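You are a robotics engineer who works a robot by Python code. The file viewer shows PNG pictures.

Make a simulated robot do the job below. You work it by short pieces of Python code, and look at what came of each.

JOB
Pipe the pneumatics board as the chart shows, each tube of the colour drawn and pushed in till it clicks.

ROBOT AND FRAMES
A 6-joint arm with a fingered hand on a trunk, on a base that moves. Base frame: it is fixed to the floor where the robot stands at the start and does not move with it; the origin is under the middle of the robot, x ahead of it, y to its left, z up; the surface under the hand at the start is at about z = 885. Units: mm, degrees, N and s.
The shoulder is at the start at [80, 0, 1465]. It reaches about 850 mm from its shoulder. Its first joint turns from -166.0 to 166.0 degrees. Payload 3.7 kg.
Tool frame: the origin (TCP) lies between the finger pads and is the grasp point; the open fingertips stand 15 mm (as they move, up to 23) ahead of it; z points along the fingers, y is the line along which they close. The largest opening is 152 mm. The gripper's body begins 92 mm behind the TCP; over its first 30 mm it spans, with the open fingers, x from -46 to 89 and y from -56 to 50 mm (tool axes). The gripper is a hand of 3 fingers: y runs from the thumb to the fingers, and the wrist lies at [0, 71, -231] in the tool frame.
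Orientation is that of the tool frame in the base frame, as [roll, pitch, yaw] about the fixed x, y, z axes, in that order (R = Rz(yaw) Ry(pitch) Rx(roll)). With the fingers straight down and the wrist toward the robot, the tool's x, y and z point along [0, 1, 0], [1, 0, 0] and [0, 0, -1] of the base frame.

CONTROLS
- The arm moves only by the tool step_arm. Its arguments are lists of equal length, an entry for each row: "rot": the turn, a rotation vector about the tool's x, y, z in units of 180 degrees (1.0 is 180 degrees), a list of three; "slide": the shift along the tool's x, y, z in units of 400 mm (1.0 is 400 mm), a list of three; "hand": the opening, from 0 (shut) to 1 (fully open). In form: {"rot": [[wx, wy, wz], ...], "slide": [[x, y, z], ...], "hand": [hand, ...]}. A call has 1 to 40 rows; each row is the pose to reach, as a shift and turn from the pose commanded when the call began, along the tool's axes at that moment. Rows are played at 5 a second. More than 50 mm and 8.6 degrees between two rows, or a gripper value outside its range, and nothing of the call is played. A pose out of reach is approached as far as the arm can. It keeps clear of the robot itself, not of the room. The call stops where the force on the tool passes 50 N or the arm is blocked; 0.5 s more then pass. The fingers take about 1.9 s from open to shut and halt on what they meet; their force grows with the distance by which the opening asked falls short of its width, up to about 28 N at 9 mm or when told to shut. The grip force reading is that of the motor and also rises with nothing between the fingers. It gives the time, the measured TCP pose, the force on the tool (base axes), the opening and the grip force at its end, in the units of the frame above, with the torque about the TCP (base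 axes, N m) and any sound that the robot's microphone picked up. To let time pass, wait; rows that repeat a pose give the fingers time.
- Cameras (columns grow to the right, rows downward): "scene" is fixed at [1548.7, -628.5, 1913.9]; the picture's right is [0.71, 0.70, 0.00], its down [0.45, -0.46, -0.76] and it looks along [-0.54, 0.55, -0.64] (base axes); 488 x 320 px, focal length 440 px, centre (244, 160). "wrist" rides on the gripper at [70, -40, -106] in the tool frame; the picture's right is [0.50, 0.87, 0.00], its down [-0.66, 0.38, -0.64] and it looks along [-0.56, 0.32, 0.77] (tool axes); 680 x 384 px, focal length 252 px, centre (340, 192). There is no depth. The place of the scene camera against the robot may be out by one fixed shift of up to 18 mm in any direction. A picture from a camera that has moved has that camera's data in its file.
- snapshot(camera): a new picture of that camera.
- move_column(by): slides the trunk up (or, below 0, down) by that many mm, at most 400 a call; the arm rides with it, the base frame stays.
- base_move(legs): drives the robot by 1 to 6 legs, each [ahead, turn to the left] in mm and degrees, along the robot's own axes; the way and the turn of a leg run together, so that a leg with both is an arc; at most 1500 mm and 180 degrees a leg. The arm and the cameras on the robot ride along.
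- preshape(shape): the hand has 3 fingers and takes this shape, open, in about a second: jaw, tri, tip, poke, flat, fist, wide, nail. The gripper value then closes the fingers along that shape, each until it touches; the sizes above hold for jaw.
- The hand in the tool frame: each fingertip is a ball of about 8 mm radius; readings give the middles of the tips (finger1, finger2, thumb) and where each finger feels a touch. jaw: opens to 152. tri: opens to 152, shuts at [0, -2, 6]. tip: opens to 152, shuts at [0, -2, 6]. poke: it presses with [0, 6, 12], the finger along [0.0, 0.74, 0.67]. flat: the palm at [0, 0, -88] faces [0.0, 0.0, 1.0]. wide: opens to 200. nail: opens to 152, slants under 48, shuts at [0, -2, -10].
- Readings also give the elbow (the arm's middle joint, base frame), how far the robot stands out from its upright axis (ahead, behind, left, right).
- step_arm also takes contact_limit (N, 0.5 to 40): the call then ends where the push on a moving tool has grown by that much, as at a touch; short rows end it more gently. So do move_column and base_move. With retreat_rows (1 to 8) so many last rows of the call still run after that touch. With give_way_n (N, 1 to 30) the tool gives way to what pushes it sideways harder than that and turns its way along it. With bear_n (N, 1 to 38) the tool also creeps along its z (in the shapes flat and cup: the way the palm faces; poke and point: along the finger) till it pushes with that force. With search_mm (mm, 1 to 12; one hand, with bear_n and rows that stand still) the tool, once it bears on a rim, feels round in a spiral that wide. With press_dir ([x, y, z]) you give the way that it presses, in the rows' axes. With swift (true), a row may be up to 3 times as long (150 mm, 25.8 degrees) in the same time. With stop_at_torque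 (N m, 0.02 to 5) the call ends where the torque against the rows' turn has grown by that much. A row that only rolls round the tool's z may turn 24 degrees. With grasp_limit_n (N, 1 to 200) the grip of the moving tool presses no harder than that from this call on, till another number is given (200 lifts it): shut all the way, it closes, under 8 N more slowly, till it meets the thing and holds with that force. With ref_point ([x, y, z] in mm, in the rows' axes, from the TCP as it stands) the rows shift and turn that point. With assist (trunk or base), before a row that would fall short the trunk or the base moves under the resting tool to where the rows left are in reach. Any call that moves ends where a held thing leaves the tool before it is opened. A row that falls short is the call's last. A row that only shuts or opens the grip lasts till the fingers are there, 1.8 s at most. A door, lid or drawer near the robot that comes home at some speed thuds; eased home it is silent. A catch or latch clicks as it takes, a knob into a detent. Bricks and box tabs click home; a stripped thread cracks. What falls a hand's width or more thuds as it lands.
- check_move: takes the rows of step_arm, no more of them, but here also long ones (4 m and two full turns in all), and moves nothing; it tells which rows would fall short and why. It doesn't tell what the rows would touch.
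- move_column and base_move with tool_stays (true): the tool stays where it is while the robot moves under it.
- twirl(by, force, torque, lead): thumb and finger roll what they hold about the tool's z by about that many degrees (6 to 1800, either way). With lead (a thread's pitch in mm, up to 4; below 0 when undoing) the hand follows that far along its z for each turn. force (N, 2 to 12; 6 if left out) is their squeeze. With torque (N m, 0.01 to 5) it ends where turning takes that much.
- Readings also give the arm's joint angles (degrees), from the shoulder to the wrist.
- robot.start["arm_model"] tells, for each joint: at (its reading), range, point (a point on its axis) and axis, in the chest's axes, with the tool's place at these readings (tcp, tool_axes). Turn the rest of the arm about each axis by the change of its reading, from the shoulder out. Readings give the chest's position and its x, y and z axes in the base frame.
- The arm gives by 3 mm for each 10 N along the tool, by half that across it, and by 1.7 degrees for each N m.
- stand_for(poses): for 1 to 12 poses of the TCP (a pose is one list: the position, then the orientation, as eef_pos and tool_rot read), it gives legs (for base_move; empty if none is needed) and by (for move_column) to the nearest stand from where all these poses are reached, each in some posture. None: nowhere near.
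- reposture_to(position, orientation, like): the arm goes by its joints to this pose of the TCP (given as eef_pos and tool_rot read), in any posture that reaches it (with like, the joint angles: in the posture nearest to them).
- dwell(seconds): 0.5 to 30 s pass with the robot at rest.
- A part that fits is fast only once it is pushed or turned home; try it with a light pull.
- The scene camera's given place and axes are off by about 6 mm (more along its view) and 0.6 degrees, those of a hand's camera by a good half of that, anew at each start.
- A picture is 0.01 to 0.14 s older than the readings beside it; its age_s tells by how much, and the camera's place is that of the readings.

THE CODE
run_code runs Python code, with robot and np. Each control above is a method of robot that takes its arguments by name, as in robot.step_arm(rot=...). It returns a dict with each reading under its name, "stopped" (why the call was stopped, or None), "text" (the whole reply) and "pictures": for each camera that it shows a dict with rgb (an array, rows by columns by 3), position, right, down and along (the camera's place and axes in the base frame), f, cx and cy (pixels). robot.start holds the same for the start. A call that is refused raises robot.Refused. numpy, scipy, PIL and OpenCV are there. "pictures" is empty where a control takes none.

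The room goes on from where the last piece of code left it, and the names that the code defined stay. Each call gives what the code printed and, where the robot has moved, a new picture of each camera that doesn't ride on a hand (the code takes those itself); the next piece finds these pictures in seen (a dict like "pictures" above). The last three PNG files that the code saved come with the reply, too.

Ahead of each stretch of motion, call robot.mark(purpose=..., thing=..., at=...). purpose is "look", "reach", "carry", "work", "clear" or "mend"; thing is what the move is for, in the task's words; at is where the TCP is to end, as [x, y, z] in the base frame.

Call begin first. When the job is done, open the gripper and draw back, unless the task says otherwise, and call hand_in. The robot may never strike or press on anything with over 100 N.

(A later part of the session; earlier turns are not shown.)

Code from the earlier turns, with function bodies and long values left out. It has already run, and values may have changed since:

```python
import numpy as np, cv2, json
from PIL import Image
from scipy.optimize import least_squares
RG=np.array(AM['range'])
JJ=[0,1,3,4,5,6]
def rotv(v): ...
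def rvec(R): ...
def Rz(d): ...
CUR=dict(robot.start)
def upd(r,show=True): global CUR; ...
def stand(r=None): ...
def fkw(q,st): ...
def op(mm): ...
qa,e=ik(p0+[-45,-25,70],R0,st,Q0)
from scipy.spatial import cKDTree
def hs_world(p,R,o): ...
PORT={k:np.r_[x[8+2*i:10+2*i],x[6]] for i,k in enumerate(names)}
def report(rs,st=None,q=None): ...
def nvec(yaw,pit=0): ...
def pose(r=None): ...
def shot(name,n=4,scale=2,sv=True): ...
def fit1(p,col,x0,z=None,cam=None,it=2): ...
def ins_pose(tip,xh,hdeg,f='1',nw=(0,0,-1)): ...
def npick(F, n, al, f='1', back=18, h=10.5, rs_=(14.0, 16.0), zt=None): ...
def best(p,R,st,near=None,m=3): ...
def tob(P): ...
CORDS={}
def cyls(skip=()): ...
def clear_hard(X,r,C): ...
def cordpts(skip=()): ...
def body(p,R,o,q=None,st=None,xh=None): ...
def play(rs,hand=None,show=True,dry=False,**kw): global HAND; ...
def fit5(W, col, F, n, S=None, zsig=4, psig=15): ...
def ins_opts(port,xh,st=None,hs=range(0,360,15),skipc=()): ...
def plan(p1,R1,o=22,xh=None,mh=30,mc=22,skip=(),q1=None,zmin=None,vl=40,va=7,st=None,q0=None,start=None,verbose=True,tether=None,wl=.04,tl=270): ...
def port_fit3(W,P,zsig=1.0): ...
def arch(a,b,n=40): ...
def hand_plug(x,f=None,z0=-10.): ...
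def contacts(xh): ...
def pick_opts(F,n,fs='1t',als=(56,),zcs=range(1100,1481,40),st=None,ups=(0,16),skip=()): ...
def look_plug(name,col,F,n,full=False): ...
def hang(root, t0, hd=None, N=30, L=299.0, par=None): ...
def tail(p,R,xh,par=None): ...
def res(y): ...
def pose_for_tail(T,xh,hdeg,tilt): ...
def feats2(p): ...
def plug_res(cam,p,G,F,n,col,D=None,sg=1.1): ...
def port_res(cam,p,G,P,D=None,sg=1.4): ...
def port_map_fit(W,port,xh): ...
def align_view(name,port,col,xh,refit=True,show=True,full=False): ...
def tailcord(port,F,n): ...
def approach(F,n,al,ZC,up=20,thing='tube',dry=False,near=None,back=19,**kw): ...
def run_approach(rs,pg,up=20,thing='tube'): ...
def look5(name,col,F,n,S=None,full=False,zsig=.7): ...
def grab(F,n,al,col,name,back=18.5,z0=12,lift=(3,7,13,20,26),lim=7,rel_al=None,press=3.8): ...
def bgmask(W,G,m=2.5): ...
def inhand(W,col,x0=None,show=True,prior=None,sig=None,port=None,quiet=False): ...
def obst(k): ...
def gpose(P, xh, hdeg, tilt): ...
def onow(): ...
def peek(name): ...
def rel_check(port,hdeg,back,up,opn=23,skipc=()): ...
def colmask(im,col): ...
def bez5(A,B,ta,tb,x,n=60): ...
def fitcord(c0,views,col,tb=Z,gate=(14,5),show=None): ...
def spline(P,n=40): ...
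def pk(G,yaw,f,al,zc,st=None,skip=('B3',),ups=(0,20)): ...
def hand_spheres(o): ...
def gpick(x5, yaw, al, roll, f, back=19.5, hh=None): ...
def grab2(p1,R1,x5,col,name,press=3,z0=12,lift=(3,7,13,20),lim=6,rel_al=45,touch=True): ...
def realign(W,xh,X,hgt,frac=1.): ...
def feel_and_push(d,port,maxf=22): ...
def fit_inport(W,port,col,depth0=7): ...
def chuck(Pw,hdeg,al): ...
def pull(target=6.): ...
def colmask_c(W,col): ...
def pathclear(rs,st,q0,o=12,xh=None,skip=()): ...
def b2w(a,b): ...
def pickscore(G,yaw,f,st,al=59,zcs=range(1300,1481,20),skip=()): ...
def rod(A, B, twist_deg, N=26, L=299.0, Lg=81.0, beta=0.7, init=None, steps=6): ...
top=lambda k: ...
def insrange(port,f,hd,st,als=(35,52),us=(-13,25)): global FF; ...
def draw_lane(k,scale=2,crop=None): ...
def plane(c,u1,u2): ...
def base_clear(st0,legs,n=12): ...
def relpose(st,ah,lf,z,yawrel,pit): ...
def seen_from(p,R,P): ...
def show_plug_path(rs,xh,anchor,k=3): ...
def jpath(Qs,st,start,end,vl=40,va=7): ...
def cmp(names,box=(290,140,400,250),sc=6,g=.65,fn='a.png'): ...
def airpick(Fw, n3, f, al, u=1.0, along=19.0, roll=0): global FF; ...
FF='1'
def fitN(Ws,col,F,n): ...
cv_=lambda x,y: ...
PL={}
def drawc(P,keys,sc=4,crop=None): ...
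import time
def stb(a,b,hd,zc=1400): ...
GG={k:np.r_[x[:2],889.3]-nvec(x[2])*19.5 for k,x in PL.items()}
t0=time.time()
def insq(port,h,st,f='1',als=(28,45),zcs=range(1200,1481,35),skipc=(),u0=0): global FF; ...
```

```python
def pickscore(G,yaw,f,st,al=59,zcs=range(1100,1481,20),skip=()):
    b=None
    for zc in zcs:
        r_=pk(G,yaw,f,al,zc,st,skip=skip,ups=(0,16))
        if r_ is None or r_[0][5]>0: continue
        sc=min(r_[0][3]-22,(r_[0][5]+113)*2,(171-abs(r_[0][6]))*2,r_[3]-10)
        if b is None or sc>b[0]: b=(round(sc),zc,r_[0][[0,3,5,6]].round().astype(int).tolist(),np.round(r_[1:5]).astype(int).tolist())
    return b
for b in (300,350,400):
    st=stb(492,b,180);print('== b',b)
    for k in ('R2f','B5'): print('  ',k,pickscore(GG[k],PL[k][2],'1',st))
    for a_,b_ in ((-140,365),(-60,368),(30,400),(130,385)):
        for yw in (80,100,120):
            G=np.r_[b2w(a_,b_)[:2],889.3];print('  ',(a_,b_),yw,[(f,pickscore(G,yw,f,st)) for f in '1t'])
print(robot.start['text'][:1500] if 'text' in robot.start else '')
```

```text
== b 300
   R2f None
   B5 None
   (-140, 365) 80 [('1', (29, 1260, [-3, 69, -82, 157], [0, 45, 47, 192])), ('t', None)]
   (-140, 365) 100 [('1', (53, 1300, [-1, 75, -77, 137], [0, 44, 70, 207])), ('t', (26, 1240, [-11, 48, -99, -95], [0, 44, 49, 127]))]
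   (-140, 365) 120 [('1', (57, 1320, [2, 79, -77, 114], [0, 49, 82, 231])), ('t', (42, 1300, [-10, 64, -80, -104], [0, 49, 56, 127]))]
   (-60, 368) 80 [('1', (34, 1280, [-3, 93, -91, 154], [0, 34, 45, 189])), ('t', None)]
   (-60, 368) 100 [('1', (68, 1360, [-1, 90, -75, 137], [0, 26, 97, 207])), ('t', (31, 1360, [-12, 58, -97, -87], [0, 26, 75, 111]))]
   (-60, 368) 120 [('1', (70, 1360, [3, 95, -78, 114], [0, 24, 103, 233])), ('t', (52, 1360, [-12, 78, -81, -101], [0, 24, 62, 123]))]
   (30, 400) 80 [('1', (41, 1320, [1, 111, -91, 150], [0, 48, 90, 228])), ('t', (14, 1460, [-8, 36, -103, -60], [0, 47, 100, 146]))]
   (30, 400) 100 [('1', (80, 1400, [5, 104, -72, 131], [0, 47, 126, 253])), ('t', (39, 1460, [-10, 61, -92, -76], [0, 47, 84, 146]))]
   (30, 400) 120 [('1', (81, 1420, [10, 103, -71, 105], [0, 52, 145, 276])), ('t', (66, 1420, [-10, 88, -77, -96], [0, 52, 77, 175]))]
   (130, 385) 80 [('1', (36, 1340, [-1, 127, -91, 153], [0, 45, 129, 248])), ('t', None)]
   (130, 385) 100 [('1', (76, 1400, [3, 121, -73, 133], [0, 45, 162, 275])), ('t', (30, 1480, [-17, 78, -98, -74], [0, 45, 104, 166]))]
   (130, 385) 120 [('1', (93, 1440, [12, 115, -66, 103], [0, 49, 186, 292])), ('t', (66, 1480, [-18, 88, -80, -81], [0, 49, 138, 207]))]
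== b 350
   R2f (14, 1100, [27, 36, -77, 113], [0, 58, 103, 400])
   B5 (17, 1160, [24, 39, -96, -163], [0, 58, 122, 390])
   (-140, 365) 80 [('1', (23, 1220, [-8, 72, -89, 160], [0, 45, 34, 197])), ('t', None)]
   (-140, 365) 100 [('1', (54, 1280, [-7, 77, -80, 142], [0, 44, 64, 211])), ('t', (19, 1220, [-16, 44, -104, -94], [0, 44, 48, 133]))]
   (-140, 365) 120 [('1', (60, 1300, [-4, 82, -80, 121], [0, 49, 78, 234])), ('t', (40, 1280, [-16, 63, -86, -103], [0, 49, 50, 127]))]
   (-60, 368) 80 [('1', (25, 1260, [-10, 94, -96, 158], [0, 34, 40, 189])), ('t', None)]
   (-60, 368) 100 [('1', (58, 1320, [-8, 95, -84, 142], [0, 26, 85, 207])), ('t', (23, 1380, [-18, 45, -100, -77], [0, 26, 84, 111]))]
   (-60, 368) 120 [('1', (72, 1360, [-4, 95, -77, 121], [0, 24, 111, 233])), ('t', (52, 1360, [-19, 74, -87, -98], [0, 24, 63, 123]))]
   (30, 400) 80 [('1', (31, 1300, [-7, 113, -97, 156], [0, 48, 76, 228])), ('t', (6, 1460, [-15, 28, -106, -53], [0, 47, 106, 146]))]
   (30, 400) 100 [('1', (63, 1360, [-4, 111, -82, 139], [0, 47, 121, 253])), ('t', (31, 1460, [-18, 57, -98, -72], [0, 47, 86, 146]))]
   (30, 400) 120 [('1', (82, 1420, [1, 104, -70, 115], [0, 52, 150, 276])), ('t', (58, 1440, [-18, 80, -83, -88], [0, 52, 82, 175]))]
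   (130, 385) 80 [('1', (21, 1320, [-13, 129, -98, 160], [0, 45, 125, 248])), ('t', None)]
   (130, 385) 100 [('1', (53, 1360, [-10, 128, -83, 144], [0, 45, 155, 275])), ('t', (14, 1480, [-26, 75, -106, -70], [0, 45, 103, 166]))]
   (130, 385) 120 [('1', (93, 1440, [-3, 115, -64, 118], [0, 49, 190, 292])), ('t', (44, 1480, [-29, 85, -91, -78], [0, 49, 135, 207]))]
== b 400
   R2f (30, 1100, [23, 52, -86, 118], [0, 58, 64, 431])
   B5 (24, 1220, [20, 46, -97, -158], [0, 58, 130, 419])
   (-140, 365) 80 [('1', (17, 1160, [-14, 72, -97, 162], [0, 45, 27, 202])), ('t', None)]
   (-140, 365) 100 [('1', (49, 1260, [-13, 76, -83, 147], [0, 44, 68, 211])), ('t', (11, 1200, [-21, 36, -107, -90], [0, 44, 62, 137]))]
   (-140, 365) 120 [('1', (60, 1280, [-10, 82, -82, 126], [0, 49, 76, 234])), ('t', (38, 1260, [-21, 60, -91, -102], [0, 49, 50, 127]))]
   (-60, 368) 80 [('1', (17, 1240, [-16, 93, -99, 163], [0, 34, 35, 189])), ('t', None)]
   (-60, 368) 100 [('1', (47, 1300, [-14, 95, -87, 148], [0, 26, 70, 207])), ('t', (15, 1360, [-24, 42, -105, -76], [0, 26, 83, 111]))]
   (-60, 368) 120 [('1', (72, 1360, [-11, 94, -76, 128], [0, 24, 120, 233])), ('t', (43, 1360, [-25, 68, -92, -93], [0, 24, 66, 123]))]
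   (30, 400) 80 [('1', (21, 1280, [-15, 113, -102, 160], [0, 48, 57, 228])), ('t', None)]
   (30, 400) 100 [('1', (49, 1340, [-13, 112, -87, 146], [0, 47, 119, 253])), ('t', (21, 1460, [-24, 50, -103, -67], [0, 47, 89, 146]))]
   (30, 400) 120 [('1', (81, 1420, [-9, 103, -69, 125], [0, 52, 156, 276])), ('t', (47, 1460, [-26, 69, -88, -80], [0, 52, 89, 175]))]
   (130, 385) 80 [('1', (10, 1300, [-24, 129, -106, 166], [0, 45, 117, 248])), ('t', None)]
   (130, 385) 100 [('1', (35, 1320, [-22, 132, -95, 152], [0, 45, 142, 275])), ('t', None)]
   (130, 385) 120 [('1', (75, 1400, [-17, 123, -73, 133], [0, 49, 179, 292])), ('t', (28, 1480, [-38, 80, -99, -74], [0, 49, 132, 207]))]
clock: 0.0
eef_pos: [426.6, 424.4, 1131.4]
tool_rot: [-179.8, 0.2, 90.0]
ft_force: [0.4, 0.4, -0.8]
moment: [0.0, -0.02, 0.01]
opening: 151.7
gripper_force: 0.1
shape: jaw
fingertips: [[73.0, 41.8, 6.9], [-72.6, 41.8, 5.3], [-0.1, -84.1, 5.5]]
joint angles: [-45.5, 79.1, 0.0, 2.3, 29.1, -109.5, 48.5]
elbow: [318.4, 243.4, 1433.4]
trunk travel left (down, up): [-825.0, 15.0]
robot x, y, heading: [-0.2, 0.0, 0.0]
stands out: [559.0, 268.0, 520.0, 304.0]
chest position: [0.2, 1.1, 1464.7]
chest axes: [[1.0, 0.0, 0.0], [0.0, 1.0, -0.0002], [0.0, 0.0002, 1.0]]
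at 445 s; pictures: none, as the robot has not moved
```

```python
S2=stb(492,392,180)
pg,Rg=npick(np.r_[PL['R2f'][:2],889.3],nvec(PL['R2f'][2]),59,'1',rs_=(14,14),back=19.5)
for zc in (1100,1140,1180): print(zc,best(pg,Rg,S2[:3]+(zc,),near=[20,0,0,50,0,-80,120]))
st=stand()
for q in ([5,20,0,100,20,-95,100],[5,10,0,105,20,-100,100],[5,30,0,95,20,-95,100],[5,0,0,110,20,-100,100]):
    p,R,pts=fkw(np.array(q,float),st);print(q,(Rz(-st[2])@(p-[st[0],st[1],0])).round(),R[:,2].round(2),pts[2].round())
legs=[[236,0],[888,84.8],[155,0],[487,90]]
base_clear(st,legs)
```

```text
1100 [ 23.68062015  68.98942319   0.          49.66880533   7.06645666
 -84.62395475 117.46566932]
1140 [ 23.68062015  65.30191582   0.          49.02402272   7.13720268
 -80.32490219 116.92526703]
1180 [ 23.68062015  62.42862057   0.          46.55792996   7.28369034
 -75.02771451 116.23921002]
[5, 20, 0, 100, 20, -95, 100] [ 559.  -54. 1046.] [ 0.34 -0.3  -0.89] [1291. -647. 1169.]
[5, 10, 0, 105, 20, -100, 100] [473. -48. 991.] [ 0.2  -0.32 -0.92] [1236. -653. 1148.]
[5, 30, 0, 95, 20, -95, 100] [ 620.  -59. 1106.] [ 0.42 -0.3  -0.86] [1342. -642. 1200.]
[5, 0, 0, 110, 20, -100, 100] [399. -41. 954.] [ 0.12 -0.33 -0.94] [1177. -659. 1137.]
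[(1295, -633, 10.9, [256.0, -672.0], 52), (1779, 16, 95.7, [803.0, -74.0], 59), (1764, 171, 95.7, [803.0, 81.0], 299), (1424, 448, 185.7, [492.0, 391.0], 24)]
at 445 s; pictures: none, as the robot has not moved
```

```python
qd=np.array([8,28,0,100,8,-95,100.]);pd,Rd,_=fkw(qd,st)
print(pd.round())
rs=plan(pd,Rd,q1=qd,mh=40,mc=30,vl=48,va=8.3);Q=pathclear(rs,st,CUR['joint angles'],22);report(rs)
print([p.round().astype(int).tolist() for p,R in rs[:10]])
KD=cKDTree(CORDS['B1']);print([round((KD.query(hs_world(p,R,22)[0])[0]-hs_world(p,R,22)[1]).min()) for p,R in [pose()]+rs[:10]])
```

```text
[1677. -697. 1123.]
cost 33.0 q1 [  8.  28.   0. 100.   8. -95. 100.] rows 33
 p [[1071, -209, 1009], [1205, -199, 1026], [1322, -229, 1041], [1419, -283, 1051], [1496, -352, 1056], [1556, -432, 1058], [1602, -515, 1062], [1641, -601, 1080], [1677, -697, 1123]]
 hard [47, 45, 90, 153, 167, 192, 232, 289, 352, 368, 395, 437] cord [-7, 48, 106, 179, 233, 274, 322, 376, 401, 423, 456, 502] tether 0
 hard [42, 40, 44, 58, 74, 95, 119, 145, 159, 162, 168, 175, 184, 195, 208, 223, 240, 258, 279, 301, 324, 350, 355, 359, 365, 372, 379, 388, 399, 410, 423, 433, 437]
 cord [0, 36, 49, 67, 88, 113, 140, 168, 196, 216, 233, 250, 264, 279, 295, 312, 331, 351, 371, 384, 394, 399, 405, 412, 419, 428, 437, 448, 460, 473, 487, 498, 502]
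 J4 81.0 103.0 J6 -112.0 -95.0 J7 -62.0 100.0 err 0.0 rows 33
rows 33 err 0.0 margin 3.0 J4min 81.0 |J6|min 95.0 dq 6 elbow z 1149 chart 523 qend [  8.  28.   0. 100.   8. -95. 100.]
[[1092, -210, 1011], [1129, -204, 1016], [1164, -202, 1020], [1200, -203, 1025], [1234, -207, 1029], [1267, -214, 1034], [1298, -223, 1038], [1328, -234, 1042], [1357, -247, 1045], [1383, -262, 1048]]
[-7, 0, 36, 49, 67, 88, 113, 140, 168, 196, 216]
at 445 s; pictures: none, as the robot has not moved
```

```python
p0,R0=pose();q0=np.array(CUR['joint angles'],float)
def wp(p,R,near,st=None):
    q=best(np.array(p,float),R,st or stand(),near,m=1);return q
R1=rotv(np.radians(9)*np.array([1.,0,0]))@R0
qa=wp(p0+[2,-45,4],rotv(np.radians(6)*np.array([1.,0,0]))@R0,q0);qb=wp(p0+[35,-100,14],rotv(np.radians(14)*np.array([1.,0,0]))@R0,q0);print(q0.round(),qa.round(),qb.round())
qc=np.array([-70,20,0,98,-35,-106,-15.])
rs=jpath([q0,qa,qb,qc,qd],st,(p0,R0),(pd,Rd),48,8.3);Q=pathclear(rs,st,q0,22);report(rs)
print([p.round().astype(int).tolist() for p,R in rs[:12]])
print([round((KD.query(hs_world(p,R,22)[0])[0]-hs_world(p,R,22)[1]).min()) for p,R in [pose()]+rs[:12]])
```

```text
Traceback (most recent call last):
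  File "code267", line 5, in <module>
    qa=wp(p0+[2,-45,4],rotv(np.radians(6)*np.array([1.,0,0]))@R0,q0);qb=wp(p0+[35,-100,14],rotv(np.radians(14)*np.array([1.,0,0]))@R0,q0);print(q0.round(),qa.round(),qb.round())
                                                                                                                                                           ^^^^^^^^
AttributeError: 'NoneType' object has no attribute 'round'
at 445 s; pictures: none, as the robot has not moved
```

```python
def showq(q,st=None):
    p,R,pts=fkw(np.array(q,float),st or stand());print(np.round(q).astype(int).tolist(),p.round(),R[:,2].round(2))
showq(q0)
for q in ([-105,18,0,85,-56,-112,-64],[-105,12,0,92,-54,-112,-62],[-105,8,0,97,-52,-111,-60],[-100,6,0,101,-48,-110,-54],[-80,10,0,103,-35,-106,-30]): showq(q)
```

```text
[-105, 25, 0, 78, -56, -112, -64] [1071. -209. 1009.] [ 0.24  0.32 -0.92]
[-105, 18, 0, 85, -56, -112, -64] [1089. -242.  990.] [ 0.24  0.32 -0.92]
[-105, 12, 0, 92, -54, -112, -62] [1096. -268.  978.] [ 0.2   0.34 -0.92]
[-105, 8, 0, 97, -52, -111, -60] [1098. -282.  974.] [ 0.16  0.38 -0.91]
[-100, 6, 0, 101, -48, -110, -54] [1121. -276.  979.] [ 0.13  0.45 -0.89]
[-80, 10, 0, 103, -35, -106, -30] [1232. -211. 1022.] [ 0.24  0.66 -0.71]
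at 445 s; pictures: none, as the robot has not moved
```

```python
def softik(p,R,q0,st=None,w=60):
    st=st or stand();q0=np.array(q0,float)
    def mk(x): q=q0.copy();q[JJ]=x;return q
    def res(x):
        pp,RR,_=fkw(mk(x),st);return np.r_[pp-p,rvec(RR@R.T)*w]
    lo=RG[JJ,0]+3;hi=RG[JJ,1]-3;lo[2]=25
    x0=np.clip(q0[JJ],lo+.01,hi-.01)
    return mk(least_squares(res,x0,bounds=(lo,hi)).x)
qa=softik(p0+[0,-45,5],R0,q0);qb=softik(p0+[30,-95,18],R0,qa);showq(qa);showq(qb)
qc=np.array([-75,10,0,112,-35,-108,-25.]);showq(qc)
rs=jpath([q0,qa,qb,qc,qd],st,(p0,R0),(pd,Rd),48,8.3);Q=pathclear(rs,st,q0,22);report(rs)
print([p.round().astype(int).tolist() for p,R in rs[:14]])
print([round((KD.query(hs_world(p,R,22)[0])[0]-hs_world(p,R,22)[1]).min()) for p,R in [pose()]+rs[:14]])
```

```text
[-108, 13, 0, 97, -58, -112, -69] [1075. -258. 1013.] [ 0.19  0.39 -0.9 ]
[-108, 2, 0, 113, -59, -112, -74] [1105. -308. 1026.] [ 0.17  0.43 -0.89]
[-75, 10, 0, 112, -35, -108, -25] [1278. -211. 1079.] [ 0.35  0.72 -0.59]
 hard [49, 65, 84, 82, 77, 74, 76, 84, 99, 116, 134, 148, 155, 167, 181, 199, 219, 241, 260, 281, 304, 328, 337, 342, 347, 354, 361, 369, 377, 386, 396, 405, 416, 426, 434, 437]
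 cord [18, 60, 94, 85, 85, 93, 95, 95, 103, 113, 131, 154, 181, 191, 204, 220, 240, 262, 287, 313, 341, 371, 378, 386, 394, 403, 412, 422, 433, 444, 455, 466, 478, 490, 499, 502]
 J4 88.0 114.0 J6 -113.0 -95.0 J7 -73.0 100.0 err 0.0 rows 36
rows 36 err 0.0 margin 2.0 J4min 88.0 |J6|min 95.0 dq 15 elbow z 1138 chart 525 qend [  8.  28.   0. 100.   8. -95. 100.]
[[1070, -237, 1010], [1087, -279, 1017], [1110, -310, 1026], [1122, -293, 1030], [1136, -278, 1034], [1152, -263, 1039], [1170, -250, 1045], [1190, -238, 1052], [1213, -229, 1059], [1237, -221, 1067], [1263, -216, 1074], [1290, -214, 1082], [1319, -214, 1090], [1348, -217, 1097]]
[-7, 18, 60, 94, 85, 85, 93, 95, 95, 103, 113, 131, 154, 181, 191]
at 445 s; pictures: none, as the robot has not moved
```

```python
def posik(p,qn,st=None,w=.5):
    st=st or stand();qn=np.array(qn,float)
    def mk(x): q=qn.copy();q[JJ]=x;return q
    lo=RG[JJ,0]+3.5;hi=RG[JJ,1]-3.5;lo[2]=25
    return mk(least_squares(lambda x:np.r_[fkw(mk(x),st)[0]-p,(x-qn[JJ])*w],np.clip(qn[JJ],lo+.01,hi-.01),bounds=(lo,hi)).x)
Qs=[q0]
for P_,s_ in (((1076,-250,1013),.03),((1130,-292,1026),.12),((1260,-320,1052),.3),((1470,-420,1088),.62)):
    Qs.append(posik(np.array(P_,float),Qs[0]*(1-s_)+qd*s_+np.array([0,-12,0,18,0,0,0])*np.sin(np.pi*min(1,s_*2+.15))));showq(Qs[-1])
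rs=jpath(Qs+[qd],st,(p0,R0),(pd,Rd),48,8.3);Q=pathclear(rs,st,q0,22);report(rs)
print([p.round().astype(int).tolist() for p,R in rs[:16]])
print([round((KD.query(hs_world(p,R,22)[0])[0]-hs_world(p,R,22)[1]).min()) for p,R in [pose()]+rs[:14]])
```

```text
[-108, 13, 0, 96, -57, -111, -62] [1076. -249. 1012.] [ 0.19  0.45 -0.87]
[-102, 0, 0, 115, -52, -111, -48] [1130. -290. 1025.] [ 0.16  0.6  -0.78]
[-83, -7, 0, 124, -42, -111, -14] [1261. -318. 1050.] [ 0.46  0.67 -0.58]
[-49, 5, 0, 117, -27, -111, 47] [1473. -419. 1086.] [ 0.91 -0.05 -0.42]
 hard [48, 56, 65, 75, 83, 89, 99, 112, 126, 138, 151, 167, 174, 173, 175, 178, 185, 195, 209, 226, 247, 270, 296, 325, 348, 351, 356, 363, 372, 385, 400, 417, 431, 437]
 cord [13, 48, 73, 95, 115, 134, 142, 154, 164, 174, 186, 200, 217, 225, 226, 231, 239, 252, 268, 289, 313, 340, 369, 383, 394, 399, 406, 416, 428, 443, 461, 480, 496, 502]
 J4 87.0 124.0 J6 -112.0 -95.0 J7 -64.0 100.0 err 0.0 rows 34
rows 34 err 0.0 margin 3.0 J4min 87.0 |J6|min 95.0 dq 15 elbow z 1135 chart 523 qend [  8.  28.   0. 100.   8. -95. 100.]
[[1070, -231, 1010], [1089, -266, 1014], [1110, -284, 1019], [1130, -294, 1024], [1150, -298, 1029], [1173, -301, 1034], [1196, -305, 1039], [1219, -310, 1044], [1242, -316, 1048], [1265, -322, 1051], [1286, -327, 1054], [1307, -332, 1057], [1328, -338, 1061], [1348, -344, 1066], [1368, -351, 1070], [1388, -360, 1074]]
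[-7, 13, 48, 73, 95, 115, 134, 142, 154, 164, 174, 186, 200, 217, 225]
at 445 s; pictures: none, as the robot has not moved
```

```python
robot.mark(purpose='clear',thing='board',at=pd.tolist())
r=play(rs,op(22))
W=shot('drive0',4,sv=False);Image.fromarray(cv2.resize(W['rgb'],None,fx=2,fy=2,interpolation=cv2.INTER_CUBIC)).save('a.png')
print(r['stands out'])
```

```text
rows 34 err 0.0 margin 3.0 J4min 87.0 |J6|min 95.0 dq 15 elbow z 1135 chart 523 qend [  8.  28.   0. 100.   8. -95. 100.]
t 452.2 p [1678.8, -691.4, 1121.6] rot [154.0, -31.1, -7.7] F [-0.8, -0.2, 0.6] op 22.6 gf 0.1 stop None
   q [7.0, 28.0, 0.0, 99.9, 7.9, -94.9, 100.6] base [1063.6, -677.5, 10.9] zc 1477.9 tips [[16.3, 10.4, -9.5], [-16.8, 10.1, -9.7], [-0.3, -20.1, -9.1]] {"joints allow a turn about the tool's z of": [70.0, -30.0], 'stops so far': 1}
[669.0, 268.0, 304.0, 304.0]
at 452 s; pictures: scene, a.png
```

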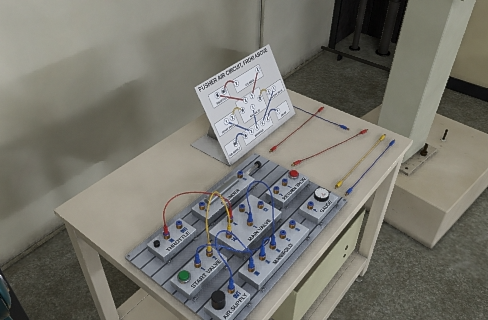

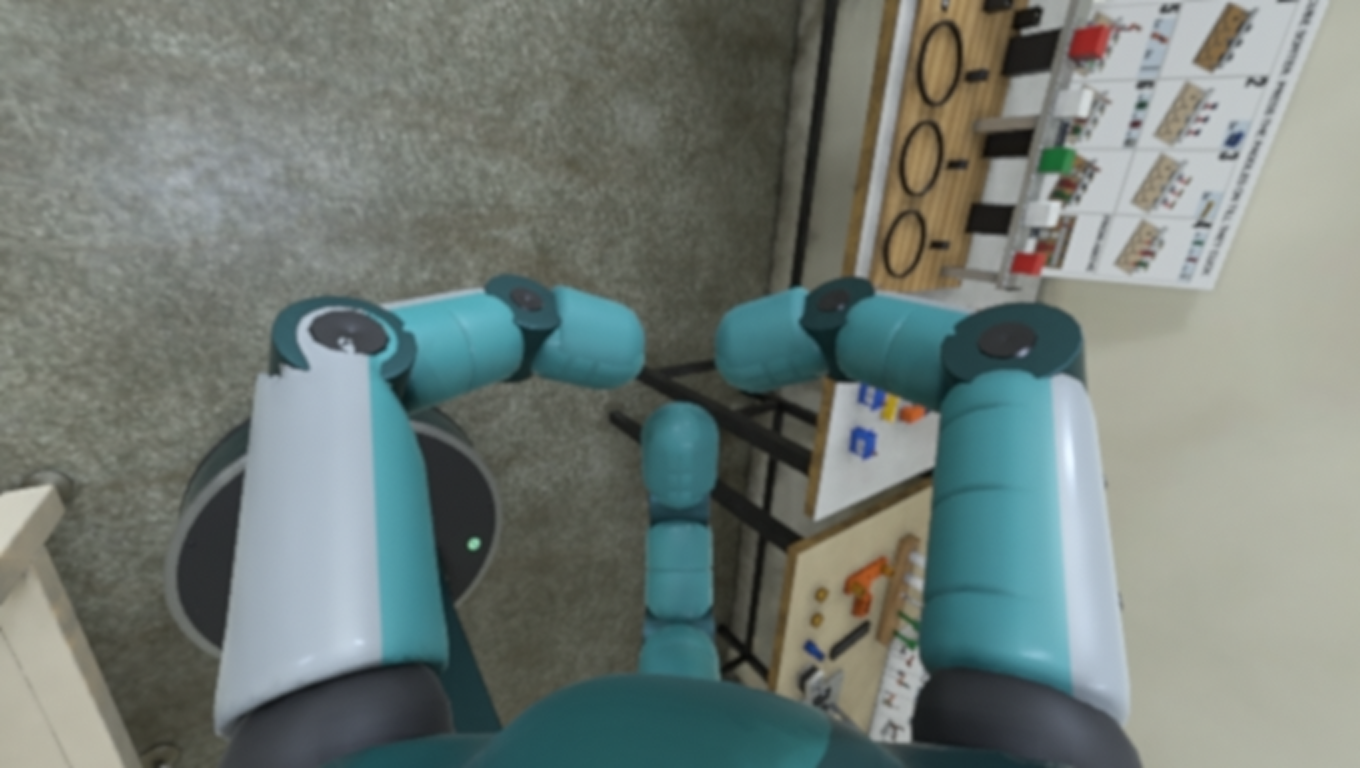

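```python
legs=[[276,0],[888,84.8],[152,0],[487,90]]
base_clear(stand(),legs)
robot.mark(purpose='reach',thing='red tube',at=pg.tolist())
r=upd(robot.base_move(legs=legs));print(tob(np.r_[stand()[:2],0]),stand())
```

```text
[(1335, -625, 10.9, [296.0, -668.0], 52), (1818, 24, 95.7, [842.0, -70.0], 64), (1803, 175, 95.7, [842.0, 82.0], 338), (1464, 453, 185.7, [532.0, 392.0], 64)]
t 463.8 p [854.1, 518.0, 1122.5] rot [153.9, -30.9, 167.7] F [0.3, 0.2, 0.6] op 22.6 gf 0.0 stop None
   q [7.0, 27.9, 0.0, 99.9, 7.9, -94.9, 100.5] base [1463.0, 454.5, -173.8] zc 1477.2 tips [[16.3, 10.4, -9.5], [-16.8, 10.1, -9.7], [-0.3, -20.1, -9.1]] {'stops so far': 1, 'cut short': 'leg 2, 4'}
[531.52651725 393.42245346] (1463.0, 454.5, -173.8, 1477.2)
at 464 s; pictures: scene
```

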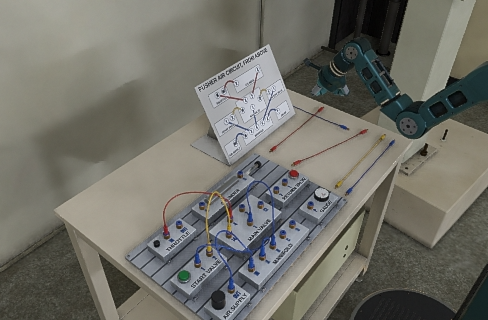

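```python
r=upd(robot.base_move(legs=[[41,0]]));print(tob(np.r_[stand()[:2],0]),stand())
W=shot('far0',8,sv=False);im=drawc(W,[np.array([np.r_[x[:2],889.3] for x in PL.values()]),np.array(list(PORT.values())),'B3','Y1','B1'],2)
Image.fromarray(im).save('a.png')
```

```text
t 465.3 p [812.1, 513.6, 1120.1] rot [153.9, -30.8, 167.9] F [0.3, -0.2, -0.6] op 22.6 gf 0.0 stop None
   q [7.0, 28.0, 0.0, 99.8, 7.9, -94.9, 100.5] base [1422.7, 450.0, -173.4] zc 1477.8 tips [[16.3, 10.4, -9.5], [-16.8, 10.1, -9.7], [-0.3, -20.1, -9.1]] {'stops so far': 1}
[490.97874839 392.95507788] (1422.7, 450.0, -173.4, 1477.8)
at 465 s; pictures: scene, a.png
```

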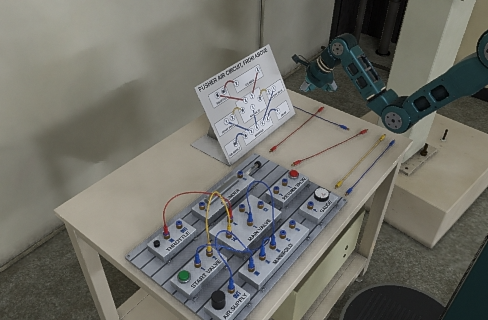

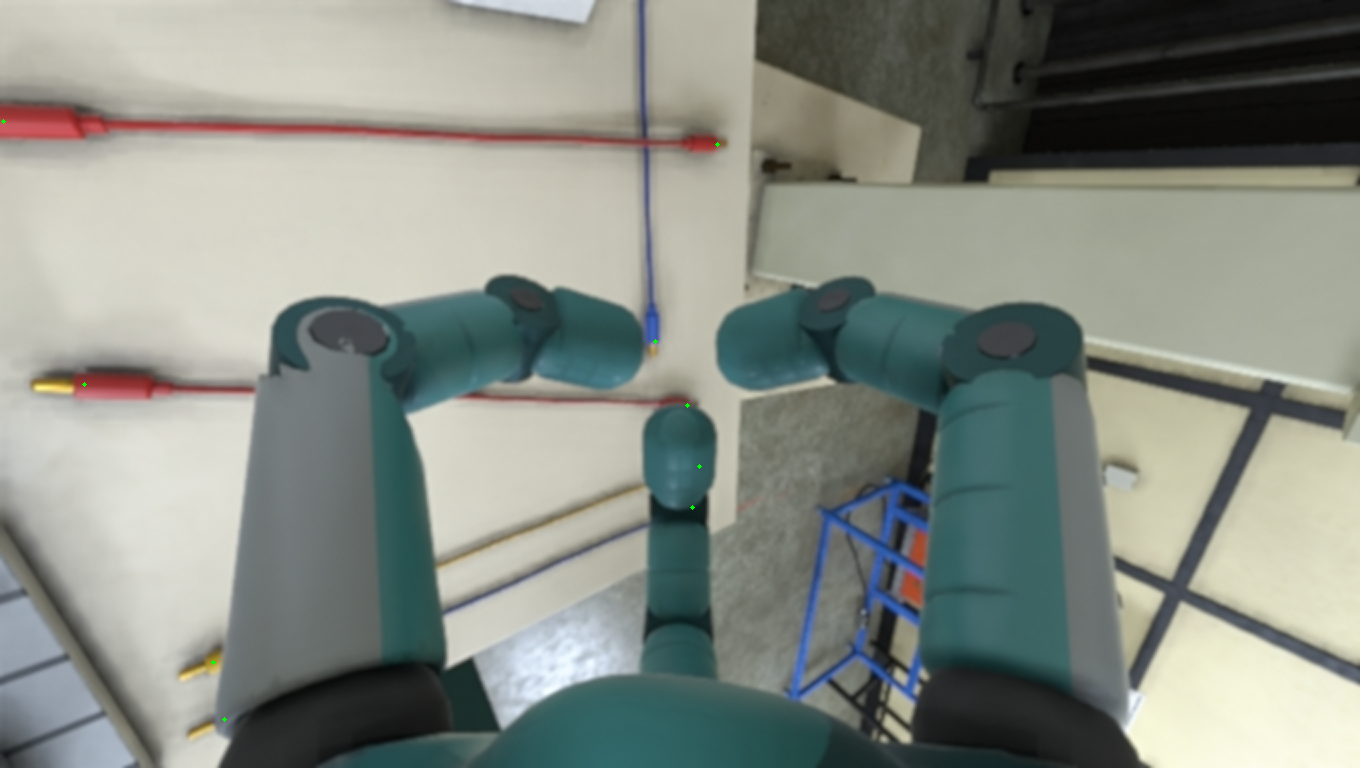

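```python
FF='1';x=fit1(W,'red',PL['R2f']);print(x,PL['R2f'])
F=np.r_[PL['R2f'][:2],889.3];n=nvec(PL['R2f'][2])
pick_opts(F,n,'1',als=(59,),zcs=range(1140,1341,20))
st=stand()
for h in range(180,256,15): print(h,insq('cyB',h,st),insrange('cyB','1',h,st,als=(28,48)))
```

```text
[721.8699153  705.26173448  96.82600032] [721.85649888 708.94739712  96.5278147 ]
1 59 1140 [25, 65, 0, 49, 7, -80, 117] fing -0.0 body 58.0 arm 88.0 cord 426.0
1 59 1160 [25, 64, 0, 48, 7, -78, 117] fing -0.0 body 58.0 arm 99.0 cord 426.0
1 59 1180 [25, 63, 0, 46, 7, -75, 116] fing -0.0 body 58.0 arm 112.0 cord 426.0
1 59 1200 [25, 61, 0, 44, 7, -72, 116] fing -0.0 body 58.0 arm 126.0 cord 427.0
1 59 1220 [25, 61, 0, 42, 8, -68, 115] fing -0.0 body 58.0 arm 142.0 cord 428.0
1 59 1240 [25, 60, 0, 38, 8, -65, 115] fing -0.0 body 58.0 arm 160.0 cord 430.0
1 59 1260 [25, 61, 0, 33, 8, -60, 114] fing -0.0 body 58.0 arm 180.0 cord 434.0
1 59 1280 [25, 62, 0, 25, 9, -54, 113] fing -0.0 body 58.0 arm 187.0 cord 439.0
180 (33, 1305, [[15, 3], [29, -16]]) [(1140, -98), (1400, -58)]
195 (49, 1305, [[15, 3], [46, 31]]) [(1140, -112), (1460, -61)]
210 (58, 1305, [[15, 3], [76, 79]]) [(1140, -124), (1480, -75)]
225 (62, 1305, [[15, 3], [106, 104]]) [(1140, -135), (1480, -97)]
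240 (53, 1375, [[17, 5], [104, 107]]) [(1140, -146), (1480, -132)]
255 (18, 1235, [[13, 1], [108, 114]]) [(1140, -158), (1240, -161)]
at 465 s; pictures: none, as the robot has not moved
```

```python
F=np.array([721.9,706.5,889.3]);n=nvec(96.7)
rs,pg=approach(F,n,59,1240,up=20,dry=True,back=19.5);pathclear(rs,stand(),CUR['joint angles'],22)
run_approach(rs,pg,20,'red tube')
W,F,n=look_plug('R2a','red',F,n,full=True)
```

```text
cost 1.8 q1 [ 24.  60.   0.  42.   8. -69. 115.] rows 7
 p [[811, 506, 1121], [794, 531, 1121], [779, 556, 1122], [765, 580, 1124], [753, 605, 1126], [743, 629, 1130], [734, 653, 1135], [728, 676, 1140], [723, 698, 1147]]
 hard [209, 198, 187, 178, 169, 160, 153, 148, 143, 140, 140, 144] cord [384, 389, 395, 402, 411, 421, 432, 445, 458, 472, 487, 502] tether 0
rows 7 err 0.0 margin 22.0 J4min 42.0 |J6|min 69.0 dq 11 elbow z 1202 chart 138 qend [ 24.  60.   0.  42.   8. -69. 115.]
 hard [200, 181, 164, 150, 141, 141, 144]
 cord [391, 402, 419, 442, 470, 492, 503]
 J4 42.0 95.0 J6 -93.0 -69.0 J7 102.0 115.0 err 0.0 rows 7
rows 7 err 0.0 margin 22.0 J4min 42.0 |J6|min 69.0 dq 11 elbow z 1202 chart 138 qend [ 24.  60.   0.  42.   8. -69. 115.]
t 467.1 p [727.4, 698.7, 1147.2] rot [163.1, -26.4, 130.7] F [-0.6, 0.9, -0.2] op 22.6 gf 0.1 stop None
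   q [23.8, 60.0, 0.0, 43.2, 7.3, -69.4, 115.7] base [1422.7, 450.0, -173.4] zc 1478.5 tips [[16.3, 10.4, -9.5], [-16.8, 10.1, -9.7], [-0.3, -20.1, -9.1]] {"joints allow a turn about the tool's z of": [40.0, -20.0], 'stops so far': 1}
t 470.3 p [726.4, 699.0, 910.2] rot [163.2, -26.5, 130.8] F [0.4, -0.7, 0.9] op 22.6 gf 0.0 stop None
   q [23.8, 59.7, 0.0, 43.7, 7.4, -69.6, 115.6] base [1422.7, 450.0, -173.4] zc 1241.7 tips [[16.3, 10.4, -9.5], [-16.8, 10.1, -9.7], [-0.3, -20.1, -9.1]] {'stops so far': 1}
 plug [725.  705.   98.1]
tips (along,left,up) [[6.2, -3.4, 38.8], [-18.9, -19.1, 24.2], [-18.6, 15.3, 23.2]]
at 470 s; pictures: scene, a.png
```

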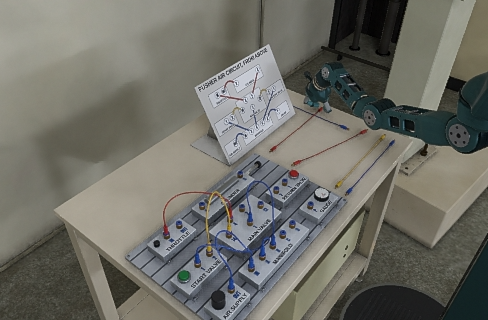

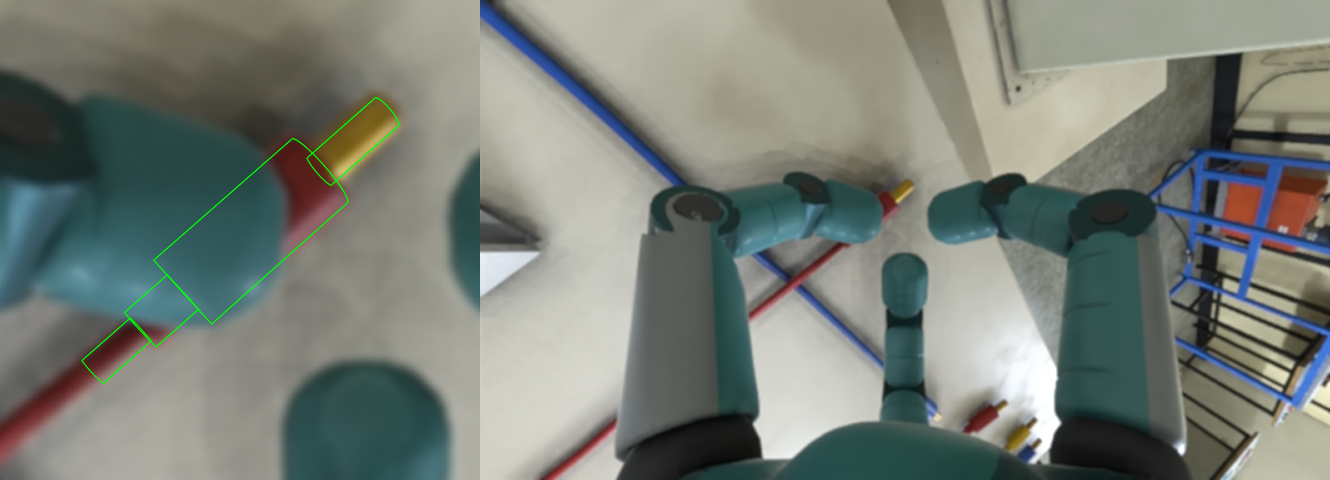

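```python
xh=grab(F,n,59,'red','R2g',back=19.5,press=4.5,lim=6,rel_al=50,lift=(3,7,13,20))
```

```text
rows 8 err 0.0 margin 39.0 J4min 41.0 |J6|min 66.0 dq 1 elbow z 1091 chart 31 qend [ 25.  58.   0.  41.   9. -66. 113.]
tips (along,left,up) [[3.1, 1.2, 18.4], [-21.8, -14.1, 3.9], [-22.1, 19.3, 2.9]]
touch [None, [-34.9, -33.5, -6.1], None]
  stopped in row 7:  [-0.1, -0.1, 2.9]
t 473.8 p [725.9, 694.9, 889.8] rot [163.4, -26.3, 132.0] F [2.0, -0.1, 8.3] op 14.0 gf 6.4 stop None
   q [23.7, 59.6, 0.0, 39.5, 8.6, -65.6, 113.7] base [1422.7, 450.0, -173.4] zc 1241.4 tips [[10.0, 6.2, -11.3], [-12.8, 7.1, -11.1], [-0.4, -15.7, -10.6]] {'mean force': [2.24, -0.54, 7.58], 'touch': [[4.3, 2.5, -4.6], [-36.0, 16.3, -8.3], [-5.1, -8.7, -6.2]], "joints allow a turn about the tool's z of": [40.0, -10.0], 'stops so far': 1}
tips (along,left,up) [[-5.6, 1.0, 16.3], [-22.1, -11.2, 6.3], [-22.4, 14.7, 5.5]]
touch [[-8.0, 1.3, 7.1], [-34.0, -30.8, -3.9], [-20.7, 6.3, 1.4]]
t 475.1 p [724.5, 695.2, 906.4] rot [163.3, -26.4, 132.1] F [0.0, 0.3, 0.4] op 13.3 gf 3.0 stop None
   q [23.7, 59.4, 0.0, 43.5, 8.4, -69.1, 114.2] base [1422.6, 450.0, -173.4] zc 1241.8 tips [[10.9, 7.8, -10.0], [-12.3, 7.4, -11.0], [-0.4, -15.7, -10.6]] {'touch': [[7.4, 2.8, -3.1], [-9.9, 0.6, -4.5], [-5.7, -10.3, -7.0]], "joints allow a turn about the tool's z of": [50.0, -20.0], 'stops so far': 1}
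in hand [-0.5 -3.4 20.5 51.4 -0.4] tip [14.5  7.5 12.9]
 tips(along,lat,up) [[-4.6, 1.9, 16.1], [-21.2, 13.0, 4.2], [-21.7, -12.9, 3.1]] touch [[-4.6, -0.7, 7.2], [-18.1, 6.0, -1.7], [-21.0, -5.6, -0.9]]
at 475 s; pictures: scene, a.png
```

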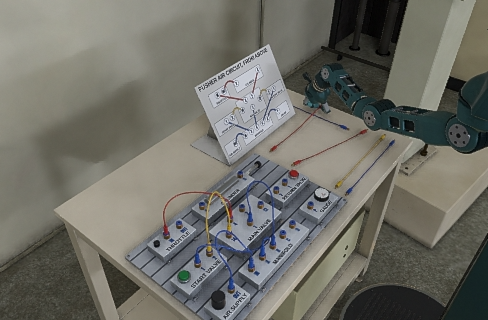

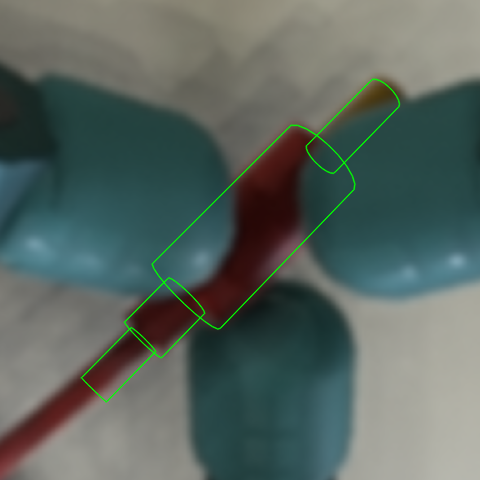

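```python
def tailinfo(rs,xh,k=2):
    for p,R in rs[::k]+rs[-1:]:
        T=tail(p,R,xh);Fh,nh=hand_plug(xh);n_=R@nh
        print('  p',p.round().astype(int).tolist(),'exit',round(np.degrees(np.arctan2(-n_[1],-n_[0]))%360),'pitch',round(np.degrees(np.arcsin(np.clip(n_[2],-1,1)))),'free tip',T[-1].round().astype(int).tolist())
xa=xh.copy();xa[3]=44
for zc in (1380,1440):
    s_=stand()[:3]+(zc,);print('zc',zc)
    for P_,h_ in (((760,640,1170),330),((790,560,1205),20),((800,440,1205),80),((800,300,1150),130),((803,190,1060),175),((806,140,1010),200)):
        o=[]
        for t_ in (-90,-70,-50,-30,0):
            q=best(*gpose(P_,xa,h_,t_),s_,near=[0,40,0,70,0,-90,0])
            o.append(None if q is None else q[[3,4,5,6]].round().astype(int).tolist())
        print(P_,h_,o)
```

```text
zc 1380
(760, 640, 1170) 330 [[94, 33, -110, 74], None, None, None, None]
(790, 560, 1205) 20 [None, None, None, None, None]
(800, 440, 1205) 80 [None, None, None, None, None]
(800, 300, 1150) 130 [None, None, None, None, None]
(803, 190, 1060) 175 [None, None, None, [56, -50, -103, -90], [76, -70, -92, -74]]
(806, 140, 1010) 200 [None, None, None, [57, -43, -84, -102], [81, -59, -68, -82]]
zc 1440
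(760, 640, 1170) 330 [[92, 32, -103, 69], [68, 36, -112, 76], None, None, None]
(790, 560, 1205) 20 [None, None, None, None, None]
(800, 440, 1205) 80 [None, None, None, None, None]
(800, 300, 1150) 130 [None, None, None, None, None]
(803, 190, 1060) 175 [None, None, None, [47, -49, -96, -82], [67, -70, -88, -64]]
(806, 140, 1010) 200 [None, None, None, [46, -45, -75, -93], [70, -64, -62, -70]]
at 475 s; pictures: none, as the robot has not moved
```

```python
ZC=1400;sZ=stand()[:3]+(ZC,);dz=ZC-stand()[3];p0,R0=pose();p0=p0+[0,0,dz];q0=np.array(CUR['joint angles'],float)
HH=200;xa=xh.copy();xa[3]=42
p1,R1=ins_pose(PORT['cyB']+[0,0,24],xa,HH);q1=best(p1,R1,sZ,near=[0,40,0,70,0,-90,-90]);showq(q1,sZ)
Qs=[q0]
for P_,j5,j6,j7 in (((775,630,1150),5,-85,70),((810,530,1205),-5,-95,10),((812,400,1195),-18,-100,-45),((808,260,1120),-38,-90,-75),((806,170,1045),-52,-76,-80)):
    qn=Qs[-1].copy();qn[4:]=j5,j6,j7
    for it in range(6): qn=posik(np.array(P_,float),qn,sZ);qn[4:]=j5,j6,j7
    Qs.append(posik(np.array(P_,float),qn,sZ));showq(Qs[-1],sZ)
rs=jpath(Qs+[q1],sZ,(p0,R0),(p1,R1),36,7);pathclear(rs,sZ,q0,12,xh);report(rs,sZ);tailinfo(rs,xa)
```

```text
[-35, 29, 0, 73, -60, -66, -76] [808. 136. 987.] [-0.63 -0.23 -0.74]
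[17, 77, 0, 25, 3, -109, 80] [ 774.  630. 1149.] [ 0.08  0.59 -0.8 ]
[-8, 65, 0, 25, -52, -111, 89] [ 799.  532. 1201.] [0.03 1.   0.07]
[11, 80, 0, 25, -2, -111, -116] [ 801.  399. 1191.] [ 0.33 -0.58 -0.74]
[-18, 74, 0, 25, -40, -111, -86] [ 806.  259. 1119.] [ 0.08  0.01 -1.  ]
[-32, 65, 0, 25, -54, -90, -86] [ 805.  170. 1044.] [-0.18  0.17 -0.97]
 hard [114, 123, 127, 128, 131, 137, 144, 152, 155, 150, 146, 144, 143, 143, 143, 145, 148, 147, 146, 146, 148, 150, 148, 141, 135, 130, 127, 125, 122, 119, 117, 116, 117, 119, 121, 122, 124, 127, 133, 138, 144, 152, 161, 171, 182, 193, 206, 206, 193, 182, 175, 170, 169, 172, 167, 154, 134, 111, 80, 46, 20, 6, 4, 11, 19, 23]
 cord [470, 476, 481, 485, 488, 490, 490, 488, 475, 454, 434, 414, 396, 378, 360, 338, 314, 309, 315, 321, 327, 334, 340, 346, 352, 358, 362, 366, 371, 370, 370, 371, 373, 377, 382, 388, 392, 387, 384, 383, 383, 383, 383, 382, 381, 383, 386, 377, 354, 332, 311, 285, 258, 226, 200, 178, 159, 142, 133, 98, 67, 51, 45, 49, 58, 63]
 J4 27.0 73.0 J6 -113.0 -66.0 J7 -114.0 112.0 err 0.0 rows 66
rows 66 err 0.0 margin 2.0 J4min 27.0 |J6|min 66.0 dq 10 elbow z 1117 chart 102 qend [-34.  29.   0.  73. -60. -66. -76.]
  p [726, 696, 1070] exit 280 pitch -17 free tip [742, 605, 761]
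  p [738, 693, 1093] exit 287 pitch -17 free tip [765, 605, 785]
  p [751, 683, 1113] exit 295 pitch -20 free tip [790, 598, 807]
  p [766, 666, 1132] exit 302 pitch -24 free tip [816, 585, 830]
  p [777, 633, 1149] exit 307 pitch -28 free tip [837, 557, 850]
  p [786, 613, 1148] exit 304 pitch -20 free tip [840, 537, 843]
  p [794, 596, 1157] exit 303 pitch -11 free tip [844, 522, 843]
  p [798, 574, 1174] exit 305 pitch 0 free tip [847, 507, 851]
  p [801, 544, 1196] exit 309 pitch 12 free tip [850, 486, 864]
  p [784, 543, 1191] exit 316 pitch 4 free tip [842, 488, 865]
  p [763, 546, 1177] exit 323 pitch -7 free tip [834, 495, 862]
  p [745, 544, 1162] exit 331 pitch -19 free tip [827, 501, 856]
  p [730, 537, 1146] exit 341 pitch -29 free tip [822, 508, 850]
  p [718, 526, 1132] exit 354 pitch -38 free tip [817, 517, 844]
  p [710, 510, 1120] exit 10 pitch -45 free tip [809, 529, 838]
  p [707, 492, 1111] exit 29 pitch -49 free tip [795, 542, 833]
  p [708, 472, 1107] exit 50 pitch -49 free tip [772, 550, 829]
  p [713, 452, 1108] exit 70 pitch -46 free tip [748, 547, 827]
  p [721, 433, 1114] exit 86 pitch -41 free tip [728, 533, 828]
  p [733, 417, 1124] exit 100 pitch -35 free tip [715, 514, 832]
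  p [748, 405, 1137] exit 113 pitch -29 free tip [709, 494, 839]
  p [764, 398, 1152] exit 125 pitch -23 free tip [709, 475, 850]
  p [781, 396, 1169] exit 137 pitch -19 free tip [713, 459, 863]
  p [798, 400, 1186] exit 149 pitch -16 free tip [719, 447, 877]
  p [797, 369, 1171] exit 150 pitch -20 free tip [715, 416, 865]
  p [793, 326, 1147] exit 150 pitch -29 free tip [709, 376, 849]
  p [798, 283, 1128] exit 155 pitch -40 free tip [708, 326, 841]
  p [812, 238, 1107] exit 170 pitch -47 free tip [712, 257, 827]
  p [807, 197, 1081] exit 186 pitch -53 free tip [705, 187, 807]
  p [806, 170, 1032] exit 204 pitch -56 free tip [713, 129, 761]
  p [800, 154, 975] exit 217 pitch -63 free tip [715, 97, 714]
  p [795, 136, 967] exit 224 pitch -76 free tip [716, 92, 734]
  p [805, 135, 983] exit 228 pitch -88 free tip [738, 110, 772]
  p [808, 137, 987] exit 327 pitch -90 free tip [744, 115, 780]
at 475 s; pictures: none, as the robot has not moved
```

```python
def ik3(P,j5,j6,j7,st):
    def mk(x): return np.array([x[0],x[1],0,x[2],j5,j6,j7],float)
    so=least_squares(lambda x:fkw(mk(x),st)[0]-np.array(P,float),[0,35,90],bounds=([-160,-60,10],[160,120,144]))
    if so.cost>1: print('  ik3 off',round((2*so.cost)**.5))
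    return mk(so.x)
Qs=[q0]
for P_,j5,j6,j7 in (((775,630,1150),5,-85,70),((810,530,1205),-5,-95,10),((812,400,1195),-18,-100,-45),((808,260,1120),-38,-90,-75),((806,170,1045),-52,-76,-80)):
    Qs.append(ik3(P_,j5,j6,j7,sZ));showq(Qs[-1],sZ)
showq(q0,sZ)
```

```text
[18, 28, 0, 107, 5, -85, 70] [ 775.  630. 1150.] [-0.64  0.68 -0.36]
[12, 17, 0, 128, -5, -95, 10] [ 810.  530. 1205.] [-0.96  0.28 -0.01]
[1, 20, 0, 129, -18, -100, -45] [ 812.  400. 1195.] [-0.94 -0.26 -0.21]
[-19, 24, 0, 111, -38, -90, -75] [ 808.  260. 1120.] [-0.73 -0.37 -0.57]
[-31, 28, 0, 88, -52, -76, -80] [ 806.  170. 1045.] [-0.64 -0.27 -0.72]
[24, 59, 0, 44, 8, -69, 114] [ 720.  688. 1065.] [-0.08  0.51 -0.86]
at 475 s; pictures: none, as the robot has not moved
```

```python
Qs=[q0]
for P_,j5,j6,j7 in (((770,635,1150),5,-92,75),((800,545,1205),-3,-103,15),((806,420,1200),-16,-106,-42),((806,270,1125),-38,-94,-74),((806,172,1045),-53,-77,-79)):
    Qs.append(ik3(P_,j5,j6,j7,sZ));showq(Qs[-1],sZ)
rs=jpath(Qs+[q1],sZ,(p0,R0),(p1,R1),36,7);pathclear(rs,sZ,q0,12,xh);report(rs,sZ);tailinfo(rs,xa)
```

```text
[19, 33, 0, 103, 5, -92, 75] [ 770.  635. 1150.] [-0.56  0.68 -0.47]
[14, 22, 0, 125, -3, -103, 15] [ 800.  545. 1205.] [-0.94  0.33 -0.11]
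[4, 23, 0, 128, -16, -106, -42] [ 806.  420. 1200.] [-0.94 -0.22 -0.25]
[-18, 26, 0, 111, -38, -94, -74] [ 806.  270. 1125.] [-0.73 -0.34 -0.59]
[-31, 28, 0, 88, -53, -77, -79] [ 806.  172. 1045.] [-0.65 -0.25 -0.72]
 hard [112, 122, 136, 152, 167, 182, 194, 188, 182, 177, 172, 169, 166, 164, 163, 162, 162, 162, 162, 162, 162, 162, 162, 162, 162, 162, 163, 163, 164, 165, 162, 159, 157, 151, 133, 111, 84, 55, 33, 23]
 cord [458, 444, 433, 425, 419, 414, 411, 408, 406, 404, 404, 403, 402, 402, 401, 398, 391, 384, 378, 373, 369, 366, 363, 360, 358, 347, 329, 311, 291, 272, 252, 232, 210, 189, 170, 153, 127, 94, 71, 63]
 J4 51.0 128.0 J6 -106.0 -66.0 J7 -79.0 112.0 err 0.0 rows 40
rows 40 err 0.0 margin 9.0 J4min 51.0 |J6|min 66.0 dq 12 elbow z 1097 chart 106 qend [-34.  29.   0.  73. -60. -66. -76.]
  p [724, 691, 1070] exit 281 pitch -15 free tip [742, 601, 760]
  p [736, 677, 1096] exit 292 pitch -6 free tip [767, 596, 778]
  p [753, 662, 1121] exit 302 pitch 3 free tip [795, 593, 795]
  p [769, 646, 1144] exit 312 pitch 11 free tip [820, 590, 811]
  p [782, 629, 1161] exit 324 pitch 18 free tip [839, 587, 824]
  p [792, 612, 1175] exit 337 pitch 22 free tip [854, 585, 835]
  p [799, 592, 1187] exit 350 pitch 23 free tip [864, 581, 846]
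  p [803, 570, 1197] exit 3 pitch 22 free tip [870, 575, 857]
  p [802, 545, 1206] exit 16 pitch 19 free tip [869, 566, 868]
  p [799, 518, 1211] exit 28 pitch 13 free tip [864, 554, 877]
  p [799, 489, 1211] exit 38 pitch 5 free tip [861, 540, 884]
  p [801, 460, 1208] exit 47 pitch -3 free tip [858, 523, 888]
  p [806, 429, 1201] exit 55 pitch -13 free tip [857, 504, 891]
  p [809, 394, 1189] exit 62 pitch -23 free tip [852, 478, 888]
  p [808, 353, 1169] exit 69 pitch -34 free tip [841, 445, 878]
  p [807, 309, 1146] exit 76 pitch -46 free tip [830, 407, 865]
  p [806, 262, 1119] exit 81 pitch -57 free tip [820, 362, 850]
  p [805, 213, 1085] exit 87 pitch -69 free tip [770, 296, 849]
  p [806, 172, 1044] exit 93 pitch -80 free tip [740, 196, 834]
  p [808, 141, 997] exit 95 pitch -89 free tip [743, 124, 790]
  p [808, 137, 987] exit 345 pitch -90 free tip [744, 115, 780]
at 475 s; pictures: none, as the robot has not moved
```

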